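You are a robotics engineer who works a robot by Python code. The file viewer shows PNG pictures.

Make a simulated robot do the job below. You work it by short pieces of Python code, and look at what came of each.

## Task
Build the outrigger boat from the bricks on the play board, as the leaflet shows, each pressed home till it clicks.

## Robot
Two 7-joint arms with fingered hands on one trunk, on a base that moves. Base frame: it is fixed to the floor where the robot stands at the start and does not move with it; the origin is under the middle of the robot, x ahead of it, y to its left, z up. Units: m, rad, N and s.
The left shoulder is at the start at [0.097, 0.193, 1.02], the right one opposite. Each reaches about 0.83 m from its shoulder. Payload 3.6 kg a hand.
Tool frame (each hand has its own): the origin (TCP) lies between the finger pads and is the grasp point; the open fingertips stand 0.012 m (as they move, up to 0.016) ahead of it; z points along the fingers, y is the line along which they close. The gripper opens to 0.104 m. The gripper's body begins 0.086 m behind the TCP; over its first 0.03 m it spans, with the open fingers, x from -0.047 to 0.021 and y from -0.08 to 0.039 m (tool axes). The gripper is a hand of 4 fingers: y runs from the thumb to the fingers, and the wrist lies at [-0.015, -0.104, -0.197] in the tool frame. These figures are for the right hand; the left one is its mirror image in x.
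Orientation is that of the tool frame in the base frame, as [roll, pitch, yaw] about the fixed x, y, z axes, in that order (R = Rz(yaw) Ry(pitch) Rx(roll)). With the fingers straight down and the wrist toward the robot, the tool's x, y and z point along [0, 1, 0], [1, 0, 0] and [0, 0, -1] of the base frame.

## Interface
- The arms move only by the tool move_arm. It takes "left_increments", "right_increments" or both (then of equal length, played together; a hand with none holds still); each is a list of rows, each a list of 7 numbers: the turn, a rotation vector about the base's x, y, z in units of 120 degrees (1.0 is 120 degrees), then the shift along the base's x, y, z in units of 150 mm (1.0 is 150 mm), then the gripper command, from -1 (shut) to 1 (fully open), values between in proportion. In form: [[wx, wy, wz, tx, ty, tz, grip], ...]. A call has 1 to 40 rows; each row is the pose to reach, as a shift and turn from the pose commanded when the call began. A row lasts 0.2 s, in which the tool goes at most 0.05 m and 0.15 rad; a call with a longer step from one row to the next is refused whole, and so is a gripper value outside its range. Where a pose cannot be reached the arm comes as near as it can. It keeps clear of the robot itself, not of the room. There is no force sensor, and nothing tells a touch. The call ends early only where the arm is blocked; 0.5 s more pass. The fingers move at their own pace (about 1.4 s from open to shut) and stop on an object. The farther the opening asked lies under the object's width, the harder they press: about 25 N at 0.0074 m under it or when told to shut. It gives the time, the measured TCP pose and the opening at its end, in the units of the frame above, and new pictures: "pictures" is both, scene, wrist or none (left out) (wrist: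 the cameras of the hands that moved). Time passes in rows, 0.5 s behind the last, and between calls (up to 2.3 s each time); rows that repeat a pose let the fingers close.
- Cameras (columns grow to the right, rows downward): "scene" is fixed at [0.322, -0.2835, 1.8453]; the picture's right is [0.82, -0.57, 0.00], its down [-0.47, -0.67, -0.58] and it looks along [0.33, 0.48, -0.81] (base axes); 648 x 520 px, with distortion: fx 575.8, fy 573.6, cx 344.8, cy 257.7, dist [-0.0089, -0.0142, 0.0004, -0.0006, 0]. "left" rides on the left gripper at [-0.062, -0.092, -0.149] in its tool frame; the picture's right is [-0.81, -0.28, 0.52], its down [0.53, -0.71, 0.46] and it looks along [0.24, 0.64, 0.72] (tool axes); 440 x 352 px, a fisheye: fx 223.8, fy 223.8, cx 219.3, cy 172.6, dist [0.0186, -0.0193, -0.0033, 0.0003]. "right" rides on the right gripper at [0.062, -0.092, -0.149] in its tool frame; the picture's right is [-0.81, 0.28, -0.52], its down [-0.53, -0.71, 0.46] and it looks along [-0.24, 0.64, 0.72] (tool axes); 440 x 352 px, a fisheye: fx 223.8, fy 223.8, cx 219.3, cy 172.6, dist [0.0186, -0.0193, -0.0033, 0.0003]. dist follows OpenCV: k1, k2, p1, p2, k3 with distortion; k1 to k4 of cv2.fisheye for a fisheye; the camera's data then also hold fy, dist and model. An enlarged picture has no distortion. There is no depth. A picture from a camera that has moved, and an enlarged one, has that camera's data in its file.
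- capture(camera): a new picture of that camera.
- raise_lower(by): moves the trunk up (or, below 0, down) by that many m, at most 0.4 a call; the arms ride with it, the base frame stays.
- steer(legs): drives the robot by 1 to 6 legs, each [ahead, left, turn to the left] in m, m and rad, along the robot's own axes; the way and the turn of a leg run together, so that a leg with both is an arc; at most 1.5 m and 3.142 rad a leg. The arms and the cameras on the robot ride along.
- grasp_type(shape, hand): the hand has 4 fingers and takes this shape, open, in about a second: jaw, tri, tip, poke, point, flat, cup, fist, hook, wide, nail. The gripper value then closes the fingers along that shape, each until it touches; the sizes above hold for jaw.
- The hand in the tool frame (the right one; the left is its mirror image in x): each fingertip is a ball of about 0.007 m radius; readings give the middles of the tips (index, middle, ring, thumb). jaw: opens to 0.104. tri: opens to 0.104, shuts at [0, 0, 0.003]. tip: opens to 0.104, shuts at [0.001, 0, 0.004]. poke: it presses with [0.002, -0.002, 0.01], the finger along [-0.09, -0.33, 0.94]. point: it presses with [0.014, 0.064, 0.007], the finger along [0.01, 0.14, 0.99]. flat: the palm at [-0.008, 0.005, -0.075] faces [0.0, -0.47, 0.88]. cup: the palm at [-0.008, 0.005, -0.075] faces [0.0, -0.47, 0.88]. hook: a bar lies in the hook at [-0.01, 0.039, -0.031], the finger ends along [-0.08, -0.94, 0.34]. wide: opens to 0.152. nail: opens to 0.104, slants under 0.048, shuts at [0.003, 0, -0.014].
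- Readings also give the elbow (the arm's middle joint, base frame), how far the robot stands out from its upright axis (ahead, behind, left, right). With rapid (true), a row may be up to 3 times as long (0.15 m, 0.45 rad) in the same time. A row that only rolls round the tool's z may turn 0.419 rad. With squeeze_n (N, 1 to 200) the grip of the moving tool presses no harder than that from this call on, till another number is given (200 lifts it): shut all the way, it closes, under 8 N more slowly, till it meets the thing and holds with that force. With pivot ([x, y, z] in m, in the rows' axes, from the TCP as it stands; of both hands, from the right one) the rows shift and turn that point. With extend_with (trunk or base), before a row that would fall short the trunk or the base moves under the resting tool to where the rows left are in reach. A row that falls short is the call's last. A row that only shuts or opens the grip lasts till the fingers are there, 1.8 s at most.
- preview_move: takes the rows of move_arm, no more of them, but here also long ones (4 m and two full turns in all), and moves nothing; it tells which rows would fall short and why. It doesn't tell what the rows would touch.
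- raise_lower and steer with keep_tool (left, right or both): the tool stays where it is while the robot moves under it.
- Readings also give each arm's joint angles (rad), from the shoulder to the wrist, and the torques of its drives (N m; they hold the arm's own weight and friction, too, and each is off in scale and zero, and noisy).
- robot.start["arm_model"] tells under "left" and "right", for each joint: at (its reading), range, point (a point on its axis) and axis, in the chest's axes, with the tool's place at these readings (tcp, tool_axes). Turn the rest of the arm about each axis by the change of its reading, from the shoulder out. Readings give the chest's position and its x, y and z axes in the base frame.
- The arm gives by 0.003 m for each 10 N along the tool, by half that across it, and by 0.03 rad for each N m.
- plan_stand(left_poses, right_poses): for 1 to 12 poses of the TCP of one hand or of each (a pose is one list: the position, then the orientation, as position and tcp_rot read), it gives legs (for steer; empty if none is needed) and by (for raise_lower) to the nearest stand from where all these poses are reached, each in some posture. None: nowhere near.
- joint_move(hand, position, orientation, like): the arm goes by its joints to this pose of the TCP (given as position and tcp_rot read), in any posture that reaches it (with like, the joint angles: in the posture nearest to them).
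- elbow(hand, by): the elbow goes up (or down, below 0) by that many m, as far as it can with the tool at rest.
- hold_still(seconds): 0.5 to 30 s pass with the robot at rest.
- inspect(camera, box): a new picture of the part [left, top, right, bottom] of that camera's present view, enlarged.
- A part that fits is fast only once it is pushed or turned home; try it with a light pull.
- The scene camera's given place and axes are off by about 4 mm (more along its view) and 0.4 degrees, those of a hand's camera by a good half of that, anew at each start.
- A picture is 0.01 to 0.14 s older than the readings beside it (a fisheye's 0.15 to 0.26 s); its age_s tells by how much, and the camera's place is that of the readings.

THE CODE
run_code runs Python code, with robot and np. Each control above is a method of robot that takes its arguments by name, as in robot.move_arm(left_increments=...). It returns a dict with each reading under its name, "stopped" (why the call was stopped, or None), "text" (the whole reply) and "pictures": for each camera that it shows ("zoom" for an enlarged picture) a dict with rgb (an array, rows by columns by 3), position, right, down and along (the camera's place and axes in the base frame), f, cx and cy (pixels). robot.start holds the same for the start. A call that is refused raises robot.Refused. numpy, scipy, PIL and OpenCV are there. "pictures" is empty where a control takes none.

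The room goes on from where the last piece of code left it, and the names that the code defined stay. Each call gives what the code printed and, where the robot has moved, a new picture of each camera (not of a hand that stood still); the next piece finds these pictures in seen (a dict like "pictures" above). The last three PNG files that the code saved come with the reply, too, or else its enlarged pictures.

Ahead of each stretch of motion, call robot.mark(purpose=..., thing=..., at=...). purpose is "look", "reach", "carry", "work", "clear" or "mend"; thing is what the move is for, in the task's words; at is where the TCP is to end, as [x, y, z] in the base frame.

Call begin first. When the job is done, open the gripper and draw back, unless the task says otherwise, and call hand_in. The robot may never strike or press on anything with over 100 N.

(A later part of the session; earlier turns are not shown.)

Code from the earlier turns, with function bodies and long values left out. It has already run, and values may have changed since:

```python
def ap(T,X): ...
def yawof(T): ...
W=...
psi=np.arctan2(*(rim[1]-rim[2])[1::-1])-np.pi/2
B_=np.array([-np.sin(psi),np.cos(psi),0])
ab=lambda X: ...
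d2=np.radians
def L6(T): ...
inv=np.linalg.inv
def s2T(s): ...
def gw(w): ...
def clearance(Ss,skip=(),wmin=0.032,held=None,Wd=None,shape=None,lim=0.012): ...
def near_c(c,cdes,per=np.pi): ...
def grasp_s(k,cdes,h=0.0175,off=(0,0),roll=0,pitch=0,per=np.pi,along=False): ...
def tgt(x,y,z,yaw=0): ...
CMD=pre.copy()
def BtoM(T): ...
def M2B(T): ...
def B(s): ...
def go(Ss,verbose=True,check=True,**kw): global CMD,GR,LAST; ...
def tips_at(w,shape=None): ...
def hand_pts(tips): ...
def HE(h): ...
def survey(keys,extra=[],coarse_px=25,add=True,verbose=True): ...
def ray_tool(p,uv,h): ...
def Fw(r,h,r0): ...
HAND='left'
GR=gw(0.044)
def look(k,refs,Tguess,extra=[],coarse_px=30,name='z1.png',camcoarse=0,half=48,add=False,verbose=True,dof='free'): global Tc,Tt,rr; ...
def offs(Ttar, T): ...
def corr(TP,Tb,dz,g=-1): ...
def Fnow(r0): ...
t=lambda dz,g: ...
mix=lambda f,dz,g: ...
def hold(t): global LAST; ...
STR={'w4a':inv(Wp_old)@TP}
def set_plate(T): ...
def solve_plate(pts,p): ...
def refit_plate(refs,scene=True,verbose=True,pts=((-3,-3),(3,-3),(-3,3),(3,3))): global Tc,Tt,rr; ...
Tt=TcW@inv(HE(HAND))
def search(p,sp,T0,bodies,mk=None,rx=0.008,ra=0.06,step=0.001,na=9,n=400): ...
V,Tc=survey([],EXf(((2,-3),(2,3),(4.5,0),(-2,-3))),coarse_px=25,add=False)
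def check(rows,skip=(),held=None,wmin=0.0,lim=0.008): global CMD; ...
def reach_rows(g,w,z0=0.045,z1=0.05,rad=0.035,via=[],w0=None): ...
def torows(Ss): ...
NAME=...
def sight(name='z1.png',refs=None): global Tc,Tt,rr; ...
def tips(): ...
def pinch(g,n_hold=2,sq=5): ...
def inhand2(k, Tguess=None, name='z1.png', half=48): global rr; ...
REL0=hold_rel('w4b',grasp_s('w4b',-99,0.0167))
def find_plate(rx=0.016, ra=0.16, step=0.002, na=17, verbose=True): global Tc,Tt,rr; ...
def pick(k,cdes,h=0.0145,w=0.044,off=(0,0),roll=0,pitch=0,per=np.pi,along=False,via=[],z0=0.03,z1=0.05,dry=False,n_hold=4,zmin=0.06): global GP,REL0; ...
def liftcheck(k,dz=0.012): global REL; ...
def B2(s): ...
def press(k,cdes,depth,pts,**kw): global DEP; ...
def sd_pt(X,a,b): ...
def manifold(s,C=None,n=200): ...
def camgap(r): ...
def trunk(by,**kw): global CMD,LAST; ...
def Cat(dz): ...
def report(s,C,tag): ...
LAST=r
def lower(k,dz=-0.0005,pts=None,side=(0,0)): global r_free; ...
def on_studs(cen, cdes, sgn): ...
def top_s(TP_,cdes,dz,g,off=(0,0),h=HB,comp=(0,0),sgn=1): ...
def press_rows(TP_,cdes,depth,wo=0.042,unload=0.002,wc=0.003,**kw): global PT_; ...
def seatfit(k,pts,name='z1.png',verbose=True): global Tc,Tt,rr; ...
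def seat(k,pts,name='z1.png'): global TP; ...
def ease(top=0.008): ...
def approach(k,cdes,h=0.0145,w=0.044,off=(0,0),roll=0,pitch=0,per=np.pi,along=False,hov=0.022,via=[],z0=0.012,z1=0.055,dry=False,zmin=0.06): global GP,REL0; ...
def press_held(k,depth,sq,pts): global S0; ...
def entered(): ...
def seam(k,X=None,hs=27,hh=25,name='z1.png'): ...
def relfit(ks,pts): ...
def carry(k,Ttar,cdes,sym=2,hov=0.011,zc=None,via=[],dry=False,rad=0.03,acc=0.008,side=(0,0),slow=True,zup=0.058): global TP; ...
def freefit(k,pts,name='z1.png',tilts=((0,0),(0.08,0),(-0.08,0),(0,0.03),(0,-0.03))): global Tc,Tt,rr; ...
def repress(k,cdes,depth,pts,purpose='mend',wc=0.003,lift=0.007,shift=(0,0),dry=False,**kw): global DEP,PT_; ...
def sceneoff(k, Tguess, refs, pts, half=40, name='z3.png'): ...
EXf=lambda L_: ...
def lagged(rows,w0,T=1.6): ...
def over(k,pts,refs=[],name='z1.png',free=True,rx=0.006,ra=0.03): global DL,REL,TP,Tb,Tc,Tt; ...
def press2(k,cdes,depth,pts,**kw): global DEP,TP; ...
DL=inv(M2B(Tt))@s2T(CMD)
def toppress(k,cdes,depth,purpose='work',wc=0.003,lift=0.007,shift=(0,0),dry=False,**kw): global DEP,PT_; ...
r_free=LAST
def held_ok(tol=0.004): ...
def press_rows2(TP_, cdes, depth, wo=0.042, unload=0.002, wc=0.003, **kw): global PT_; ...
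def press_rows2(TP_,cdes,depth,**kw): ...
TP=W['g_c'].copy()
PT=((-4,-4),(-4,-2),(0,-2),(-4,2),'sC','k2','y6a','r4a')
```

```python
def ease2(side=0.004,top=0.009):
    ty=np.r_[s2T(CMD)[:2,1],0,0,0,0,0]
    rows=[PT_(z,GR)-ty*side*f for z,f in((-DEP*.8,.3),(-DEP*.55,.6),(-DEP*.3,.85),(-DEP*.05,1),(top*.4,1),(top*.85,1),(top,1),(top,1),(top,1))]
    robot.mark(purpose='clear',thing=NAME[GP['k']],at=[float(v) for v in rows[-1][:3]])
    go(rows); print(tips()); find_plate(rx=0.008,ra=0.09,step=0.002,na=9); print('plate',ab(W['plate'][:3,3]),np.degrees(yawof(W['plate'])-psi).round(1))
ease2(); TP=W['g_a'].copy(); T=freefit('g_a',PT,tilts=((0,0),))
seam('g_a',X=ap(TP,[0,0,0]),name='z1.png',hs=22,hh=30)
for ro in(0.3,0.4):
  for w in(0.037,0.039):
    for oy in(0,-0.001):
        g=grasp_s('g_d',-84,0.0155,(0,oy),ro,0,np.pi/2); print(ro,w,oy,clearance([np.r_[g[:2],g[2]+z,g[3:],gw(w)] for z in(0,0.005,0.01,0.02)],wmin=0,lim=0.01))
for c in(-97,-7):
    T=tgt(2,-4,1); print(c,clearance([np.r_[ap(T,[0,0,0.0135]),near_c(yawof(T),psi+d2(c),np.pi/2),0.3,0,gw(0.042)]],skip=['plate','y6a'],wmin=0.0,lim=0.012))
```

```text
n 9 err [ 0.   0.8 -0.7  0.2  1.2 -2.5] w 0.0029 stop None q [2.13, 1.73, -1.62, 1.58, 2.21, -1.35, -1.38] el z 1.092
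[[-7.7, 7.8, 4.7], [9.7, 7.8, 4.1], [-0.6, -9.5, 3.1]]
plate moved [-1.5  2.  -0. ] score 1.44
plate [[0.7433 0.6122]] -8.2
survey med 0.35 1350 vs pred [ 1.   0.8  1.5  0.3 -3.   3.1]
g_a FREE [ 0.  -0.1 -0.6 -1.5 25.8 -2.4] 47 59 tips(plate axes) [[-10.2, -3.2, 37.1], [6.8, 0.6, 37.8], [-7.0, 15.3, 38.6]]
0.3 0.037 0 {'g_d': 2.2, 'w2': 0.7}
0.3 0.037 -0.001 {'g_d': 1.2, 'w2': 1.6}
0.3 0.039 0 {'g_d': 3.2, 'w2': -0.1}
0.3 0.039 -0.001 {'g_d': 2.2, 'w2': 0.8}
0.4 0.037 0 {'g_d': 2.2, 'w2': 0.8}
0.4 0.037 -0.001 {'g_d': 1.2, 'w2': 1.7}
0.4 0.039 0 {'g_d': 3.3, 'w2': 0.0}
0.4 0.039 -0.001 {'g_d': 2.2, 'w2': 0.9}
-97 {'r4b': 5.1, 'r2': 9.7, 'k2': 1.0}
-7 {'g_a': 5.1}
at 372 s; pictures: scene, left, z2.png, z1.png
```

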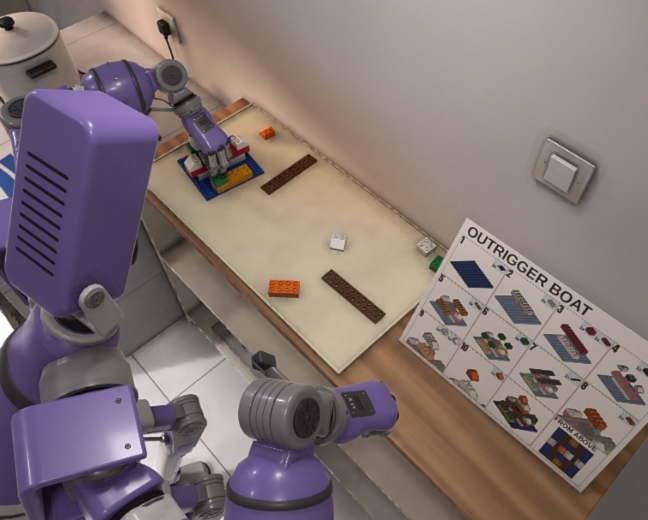

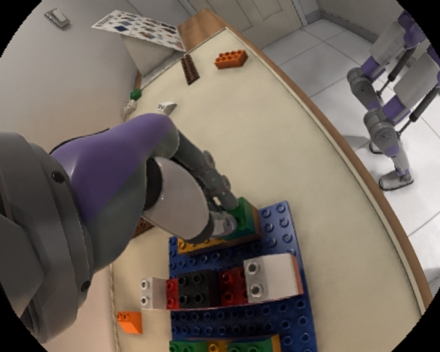

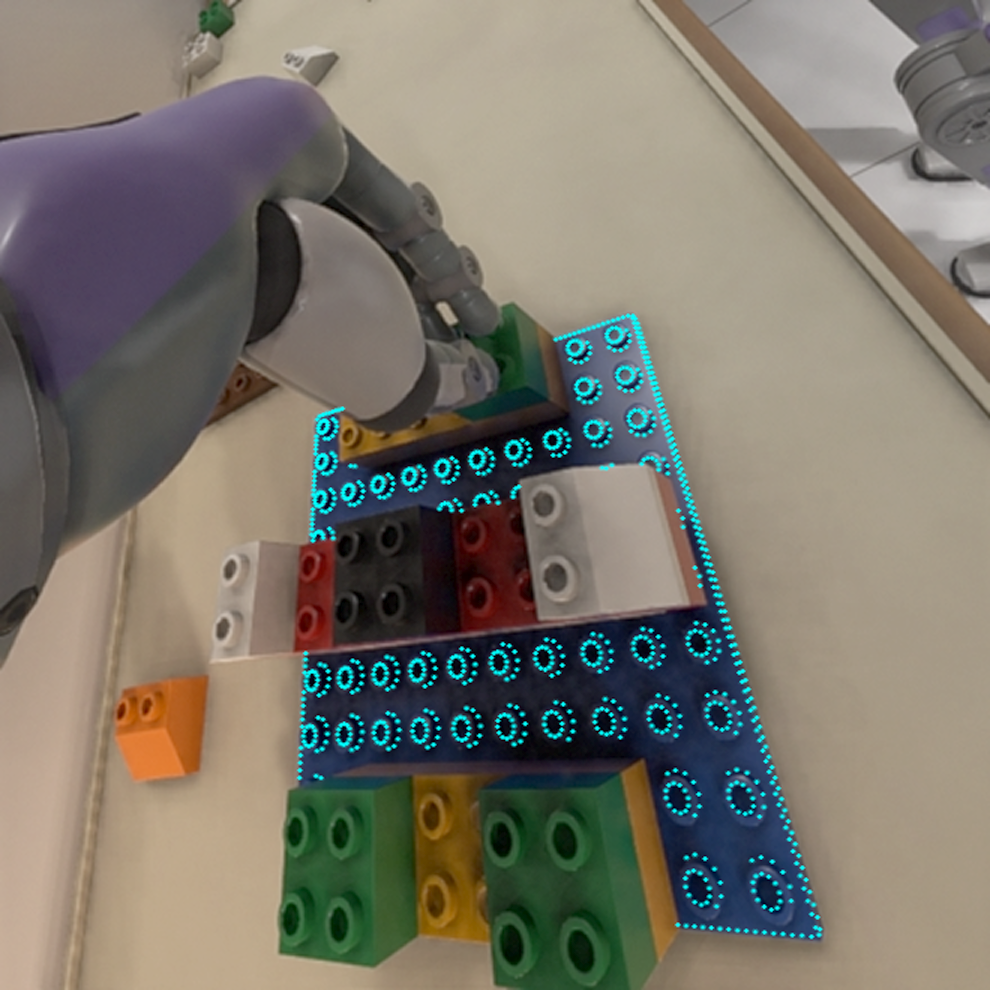

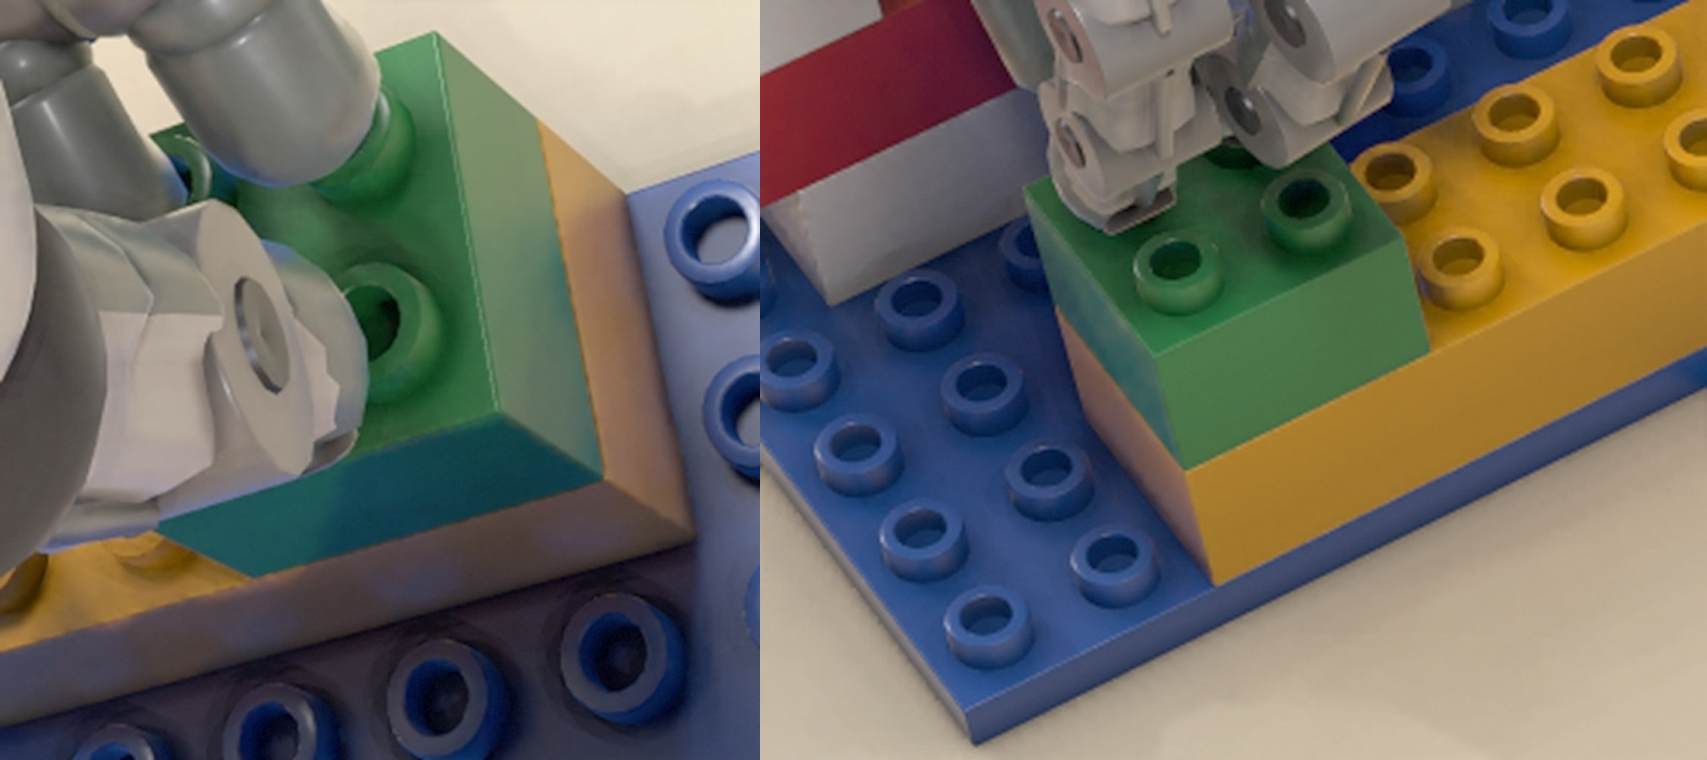

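```python
approach('g_d',-84,h=0.016,per=np.pi/2,roll=0.32,w=0.039,off=(-0.003,-0.0008),zmin=0.075,z0=0.015,z1=0.065,hov=0.024)
g=sight(); print(tips(),camgap(LAST))
seam('g_d',name='z2.png',hs=30,hh=60)
```

```text
c -84 22 {'w2': 2.2, 'g_d': 2.4} every row is in reach
n 21 err [-0.7 -0.1 -0.2  0.6  0.8  1.6] w 0.0384 stop None q [2.07, 0.2, -1.61, 0.65, 1.82, -0.8, -0.88] el z 1.069
g_d seen vs model [-0.4  2.3  1.5  4.   4.2 -0.3] med 0.22 126
grasp vs plan [-0.9  2.2  1.5 -0.3 -0.   0. ]
[[-8.1, 26.3, 4.3], [9.0, 26.6, 3.9], [0.7, -27.4, 2.1]] 0.08836555480494855
at 377 s; pictures: scene, left, z1.png, z2.png
```

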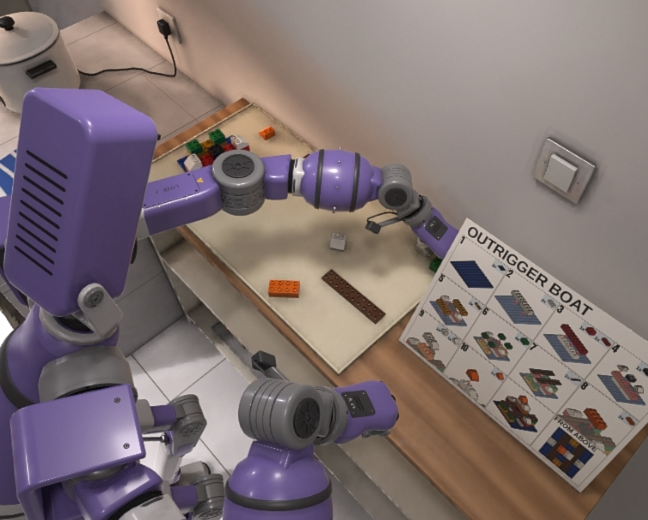

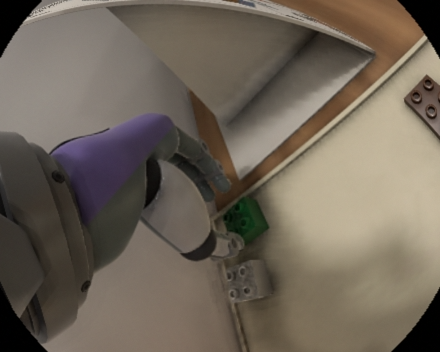

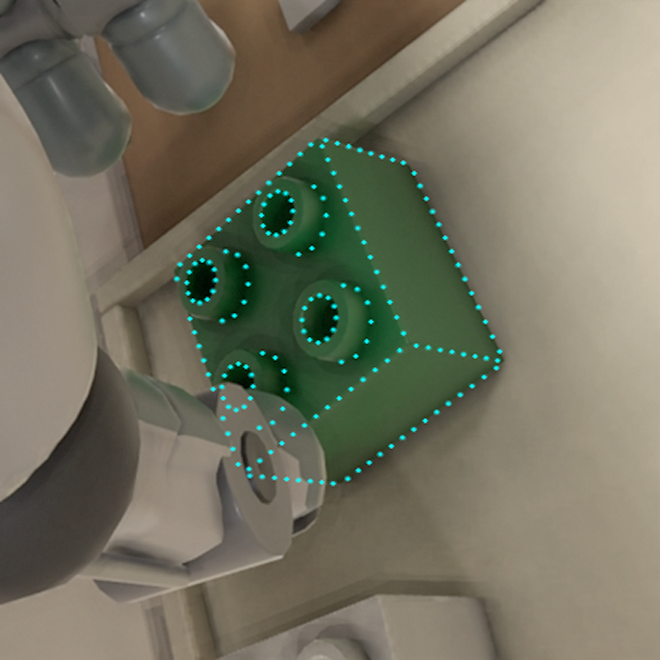

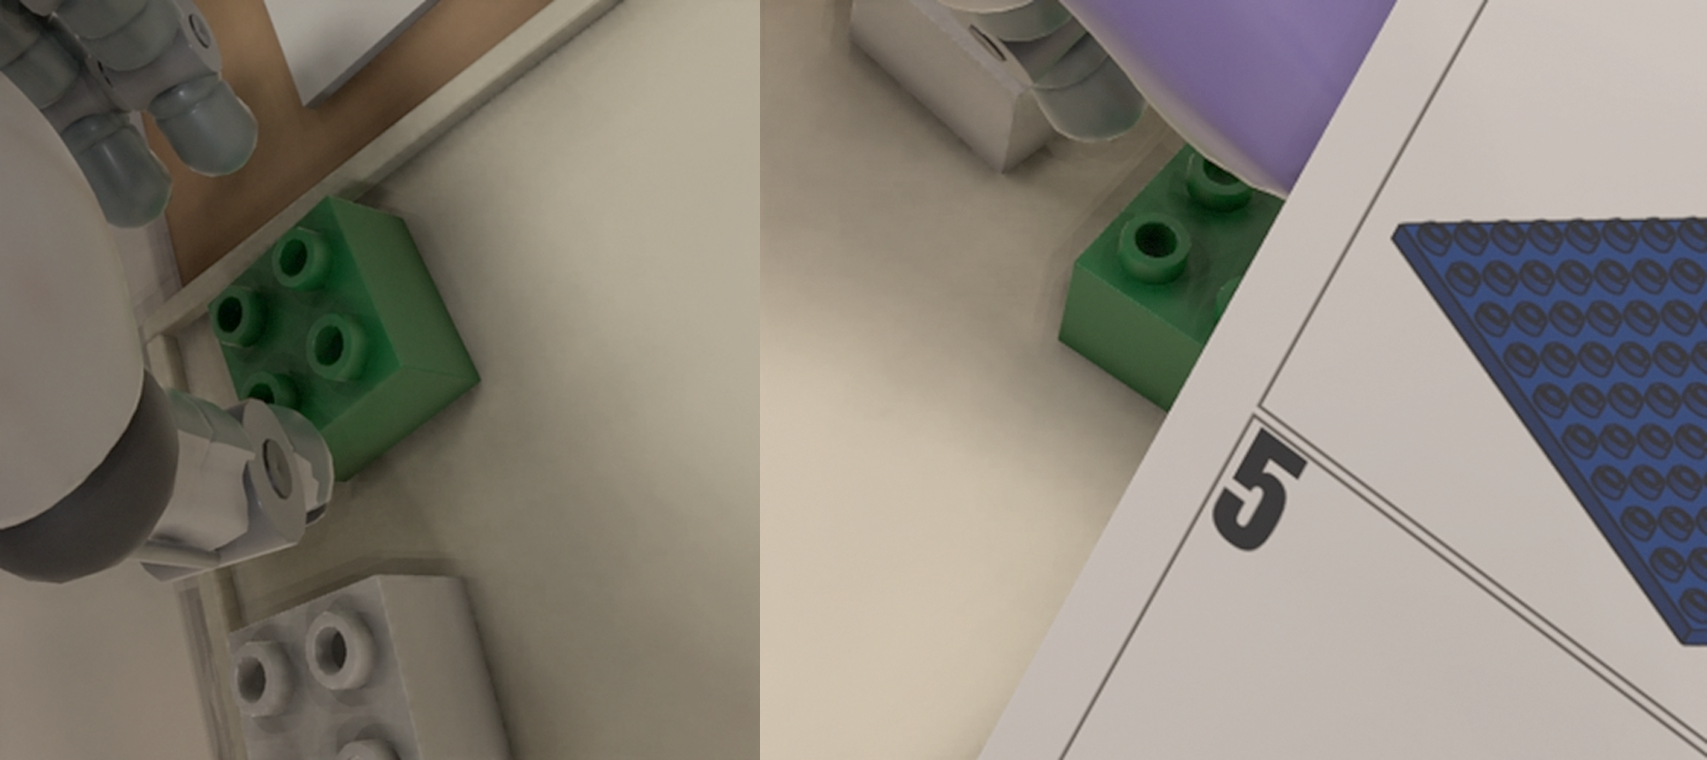

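```python
g[2]+=0.0008
pinch(g,n_hold=4); REL=inhand2('g_d',REL0)
carry('g_d',tgt(2,-4,1),-7,sym=4,zup=0.066,zc=0.075,dry=True);
```

```text
n 9 err [-0.3 -0.1  0.   0.9  0.8  1.6] w 0.0299 stop None q [2.03, 0.2, -1.6, 0.64, 1.8, -0.77, -0.9] el z 1.0545
took 2.8 tips [[-7.7, 22.5, 3.8], [9.0, 21.6, 3.4], [-0.3, -22.3, 2.9]]
g_d in hand vs guess [ 1.  -1.5 -1.4  7.7  8.7 35.5] med 0.26 59 77 tips [[-11.0, -21.3, 13.5], [4.7, -20.9, 19.3], [-2.7, 23.3, 16.4]] z -0.6
c -10 tilt [329.  -8.] 23 {'y6a': 7.6} every row is in reach
at 379 s; pictures: scene, left, z1.png
```

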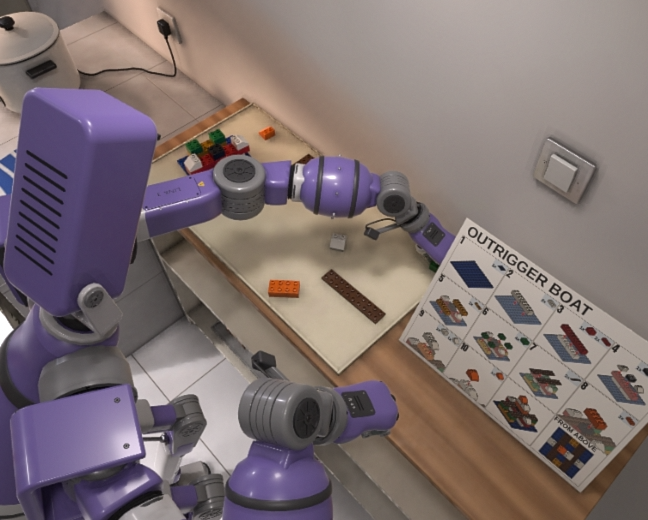

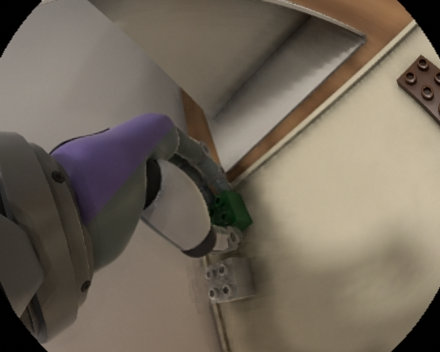

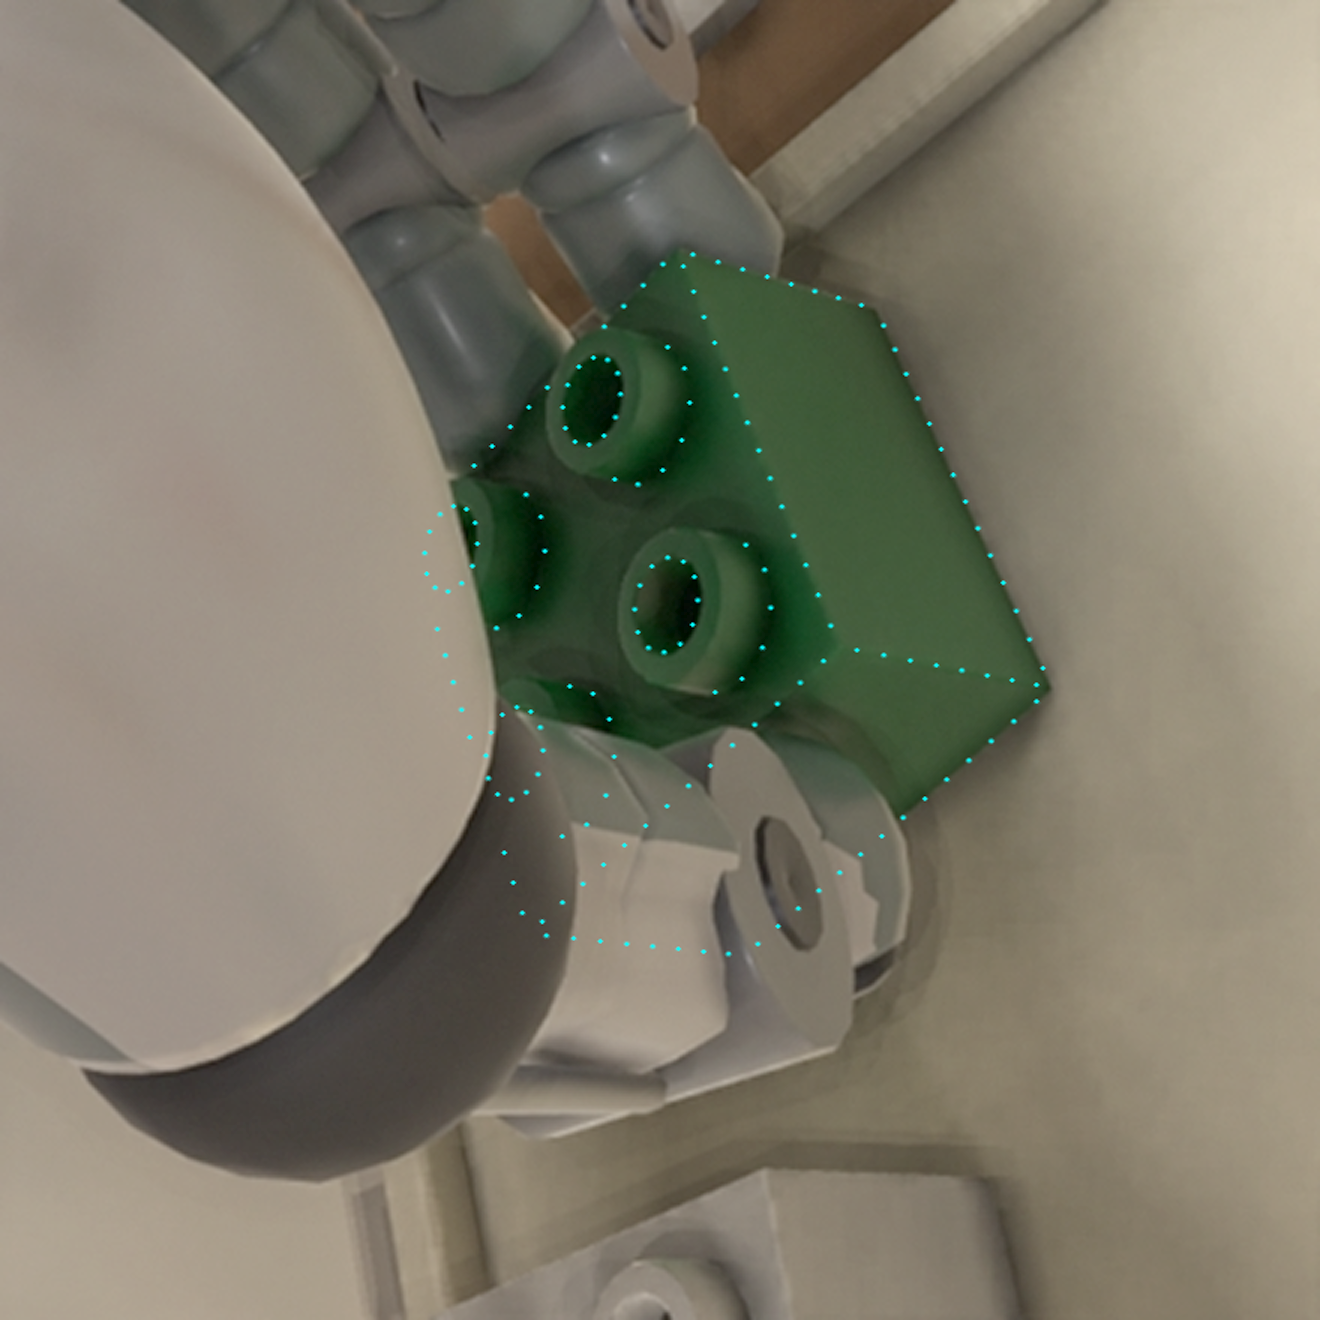

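```python
R1=REL.copy(); REL0=REL.copy()
liftcheck('g_d',0.012)
```

```text
n 5 err [-0.6  0.4  0.1  0.9  2.8  1.6] w 0.0299 stop None q [2.05, 0.21, -1.6, 0.66, 1.8, -0.79, -0.88] el z 1.0633
[[-7.7, 22.5, 3.8], [9.0, 21.6, 3.4], [-0.1, -20.9, 2.9]]
g_d in hand vs guess [-0.3 -0.  -0.  -2.8  4.6 -1.3] med 0.39 52 78 tips [[-10.7, -21.3, 13.4], [5.0, -20.9, 19.2], [-2.3, 21.8, 16.5]] z 10.9
at 381 s; pictures: scene, left, z1.png
```

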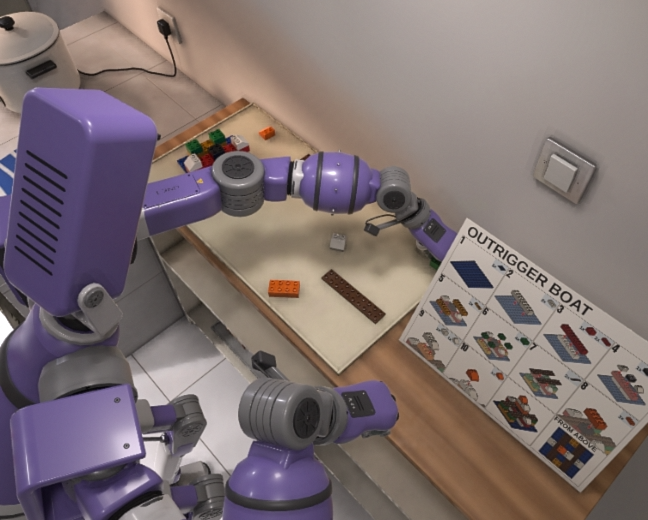

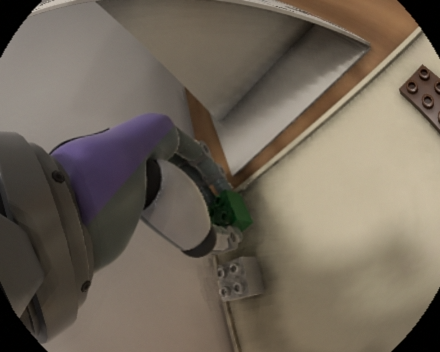

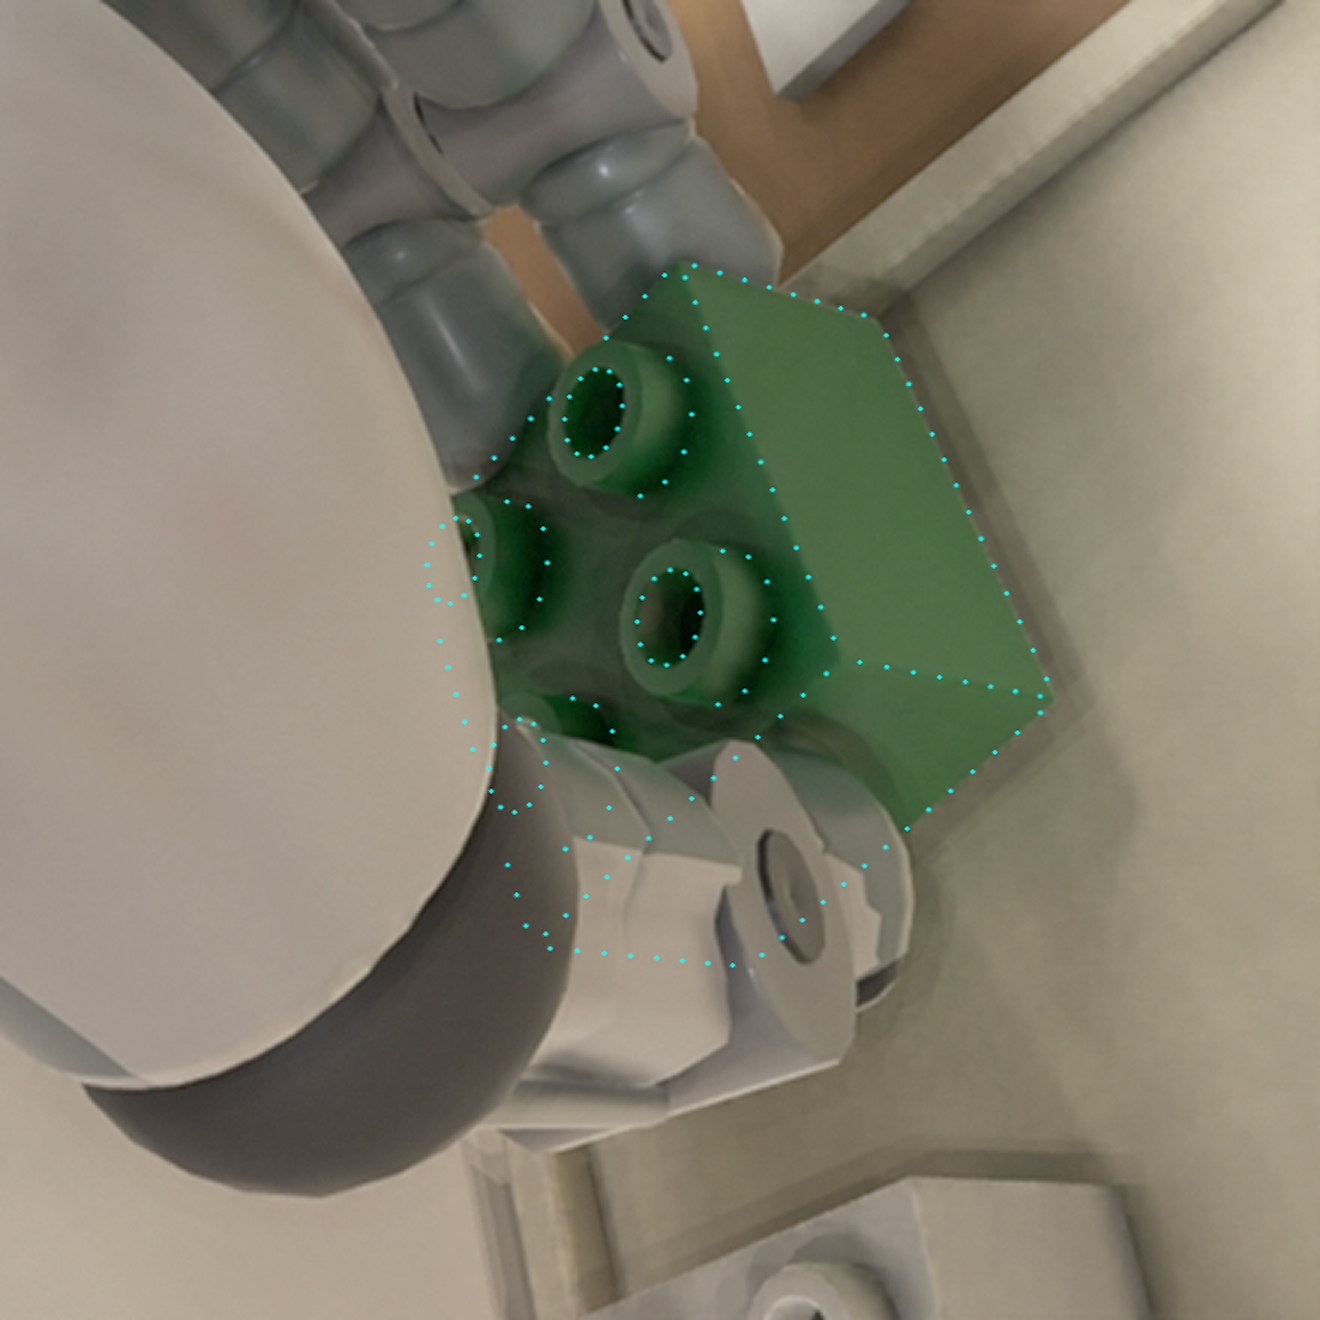

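```python
def minb(rows,w=0.03):
    P,R_=hand_pts(tips_at(w)); return [round(float((ap(BtoM(s2T(s)),P)@B_-R_).min()),3) for s in rows]
rows=carry('g_d',tgt(2,-4,1),-7,sym=4,zup=0.07,zc=0.075,slow=False,dry=True); mb=minb(rows); print(mb[:10])
if min(mb)>=mb[0]-0.001:
    carry('g_d',tgt(2,-4,1),-7,sym=4,zup=0.07,zc=0.075,slow=False)
    PT=((-4,-4),(0,-5),(4,-5),'sC','g_a','y6a','r4a')
    over('g_d',PT)
```

```text
c -10 tilt [333.  -5.] 22 {'y6a': 7.6} every row is in reach
[-0.016, -0.015, -0.003, 0.027, 0.063, 0.104, 0.146, 0.189, 0.23, 0.271]
c -10 tilt [333.  -5.] 22 {'y6a': 7.6} every row is in reach
n 22 err [ 0.5 -0.3  2.3  1.5 -2.5  3.5] w 0.0299 stop None q [2.36, 1.69, -1.89, 2.12, 0.84, -1.16, 0.67] el z 1.0795
g_d in hand vs guess [ 0.1  0.3  0.4  1.6 -1.2  4.4] med 0.15 71 78 tips [[-10.8, -21.5, 13.1], [4.8, -21.2, 18.9], [-2.3, 21.6, 16.1]] z 38.3
plate moved [-0.5  1.   5. ] score 1.35
survey med 0.38 960 vs pred [ 0.9  0.8  1.  -1.8 -4.4 -1.8]
OFF [-0.6 -0.  12.  -0.8  1.9  2.6]
at 385 s; pictures: scene, left, z1.png, z2.png
```

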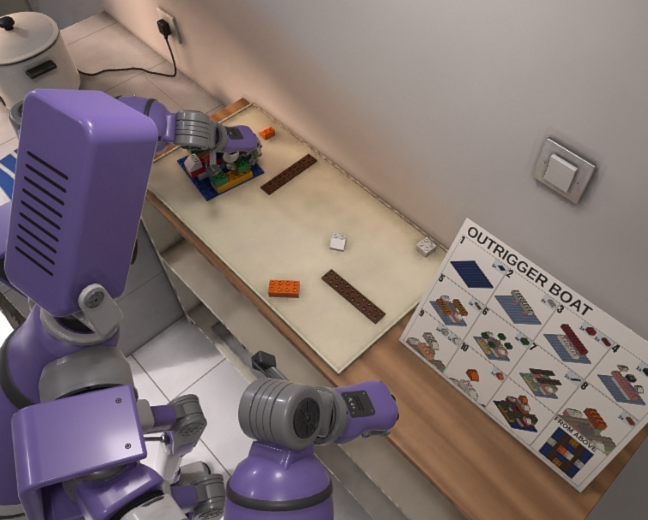

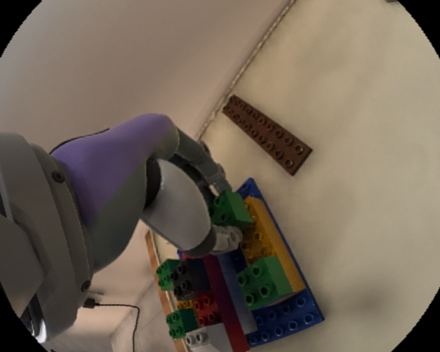

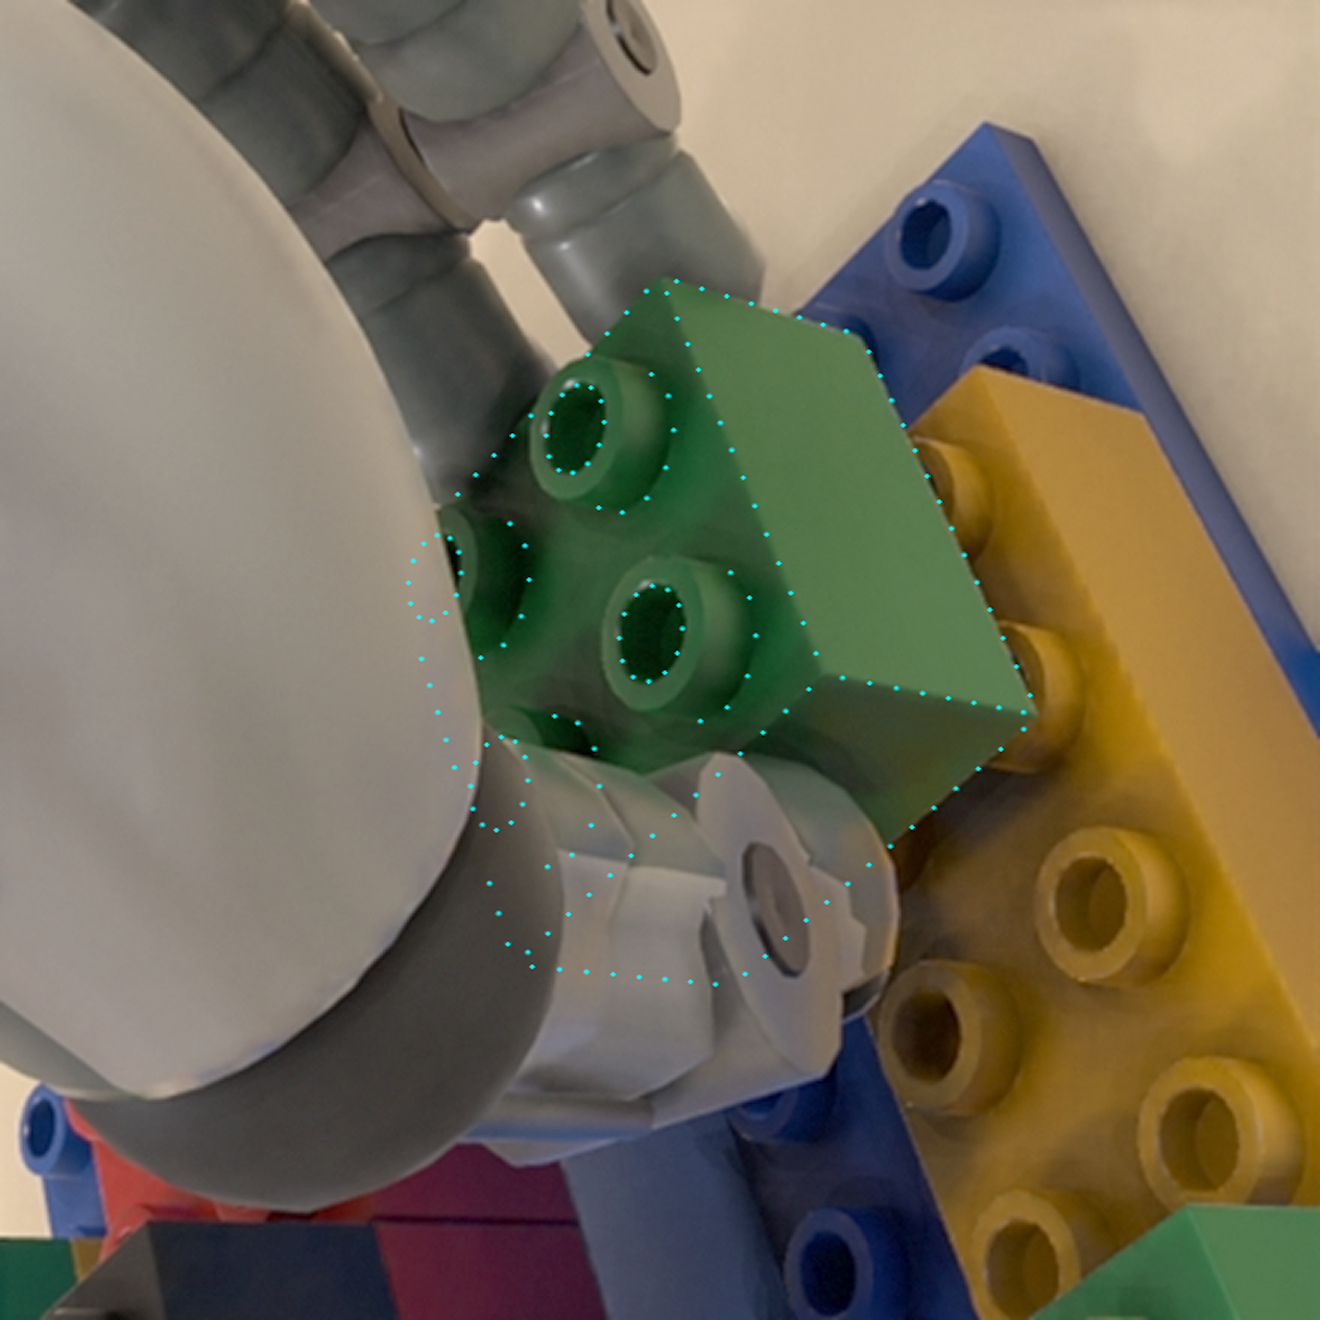

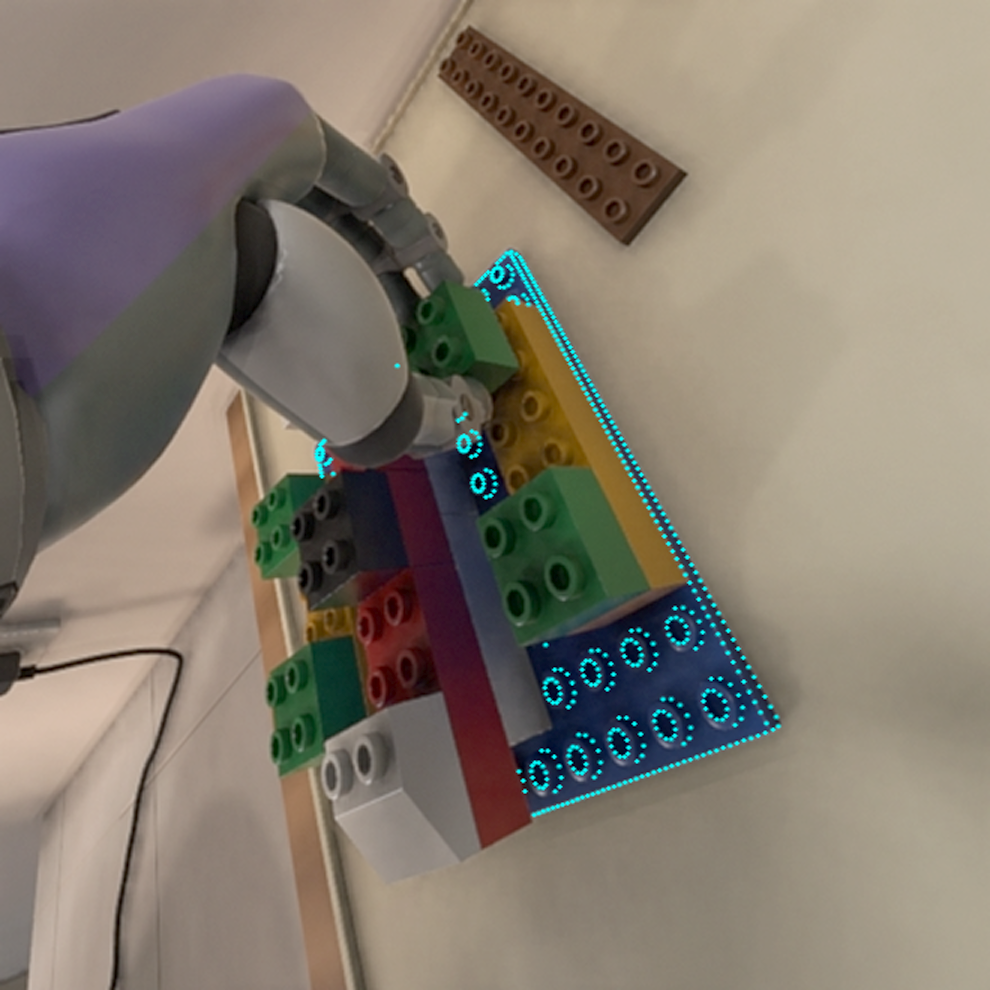

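```python
def relocate(k,pts):
    global TP,DL,Tc,Tt,r_free
    find_plate(rx=0.007,ra=0.06,step=0.00175,na=7); TP=W[k].copy()
    V,Tc=survey([],EXf(pts),coarse_px=25,add=False); Tt=Tc@inv(HE(HAND)); DL=inv(M2B(Tt))@s2T(CMD); r_free=LAST
    print('DL',(L6(DL)*1e3).round(1),'tips',((ap(Tt,np.array(LAST[HAND+'_fingertips']))-W[k][:3,3])@W['plate'][:3,:3]*1e3).round(1)[[0,1,3]].tolist())
def letgo(k,cdes,pts,skip=(),**kw):
    rows=press_rows2(TP,cdes,0.0115,**kw); top=PT_(0.009,rows[-1][6])
    i=[j for j,r_ in enumerate(rows) if np.abs(r_-top).max()<1e-9][-1]; rows=rows[:i+1]+[top]
    n,cl,t=check(lagged(rows,LAST['left_width']),skip=[k]+list(skip),lim=0.008); print(n,cl,t); assert min(list(cl.values())+[1])>0
    robot.mark(purpose='work',thing=NAME[k],at=[float(v) for v in top[:3]])
    go(rows,squeeze_n=200); W[k]=TP.copy(); STR[k]=inv(W['plate'])@TP
    relocate(k,pts)
def done(k,pts,**kw):
    global TP
    find_plate(rx=0.007,ra=0.06,step=0.00175,na=7); TP=W[k].copy(); return freefit(k,pts,**kw)
lower('g_d',dz=0.0,pts=PT)
if entered():
    letgo('g_d',-7,PT,skip=['y6a'],unload=0.002,sgn=1)
    toppress('g_d',-7,0.0115,sgn=1)
    T=done('g_d',PT)
```

```text
n 7 err [ 0.1 -0.9  2.1  2.4  4.7 -3.5] w 0.0304 stop None q [2.34, 1.68, -1.91, 2.12, 0.79, -1.13, 0.71] el z 1.0799
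F [-0.5 -0.3  4.8] [[-7.7, 22.5, 3.8], [9.0, 21.6, 3.4], [-0.1, -20.9, 2.9]]
g_d in hand vs guess [ 0.1  0.3  1.1  8.5 -1.5 -5.1] med 0.13 68 77 tips [[-10.8, -21.8, 12.2], [4.9, -21.3, 17.9], [-2.5, 21.4, 14.8]] z 29.5
survey med 0.36 905 vs pred [ 0.9 -0.1  1.7 -4.2 -4.6 -4.1]
OFF [0.2 0.1 2.9 8.7 3.8 0.3]
along the view [ 0.1 -0.1  3.1]
11 {} every row is in reach
n 11 err [ 1.6  1.   0.8 -1.   1.  -5.1] w 0.0051 stop None q [2.37, 1.75, -1.82, 2.04, 1.04, -1.09, 0.86] el z 1.0767
plate moved [  0.   -0.5 -10. ] score 1.42
survey med 0.35 1071 vs pred [ 0.3  1.3  0.5  3.1 -2.4  3.5]
DL [-0.9  0.1 -0.   9.8 -3.7 -3.5] tips [[10.5, -7.9, 38.7], [7.6, 7.9, 39.0], [-9.8, -5.3, 39.6]]
(8, {'y6a': 7.3}, 'every row is in reach')
n 8 err [  2.3   0.5  11.4   2.5  -2.4 -19.2] w 0.0031 stop None q [2.34, 1.74, -1.83, 2.03, 1.03, -1.05, 0.88] el z 1.0798
F [-0.1  2.3 22. ] [[-8.0, 7.2, 2.8], [9.3, 9.0, 3.2], [-0.2, -11.0, 4.5]]
plate moved [  0.8  -1.2 -10. ] score 1.42
survey med 0.36 1043 vs pred [ 0.8  1.9 -0.9  8.4  1.  10.2]
g_d FREE [ 0.8  0.4 -1.   4.1 -6.2 -7.2] 54 60 tips(plate axes) [[9.6, -9.3, 31.7], [7.4, 7.9, 31.2], [-9.9, -5.9, 29.7]]
at 392 s; pictures: scene, left, z2.png, z1.png
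```

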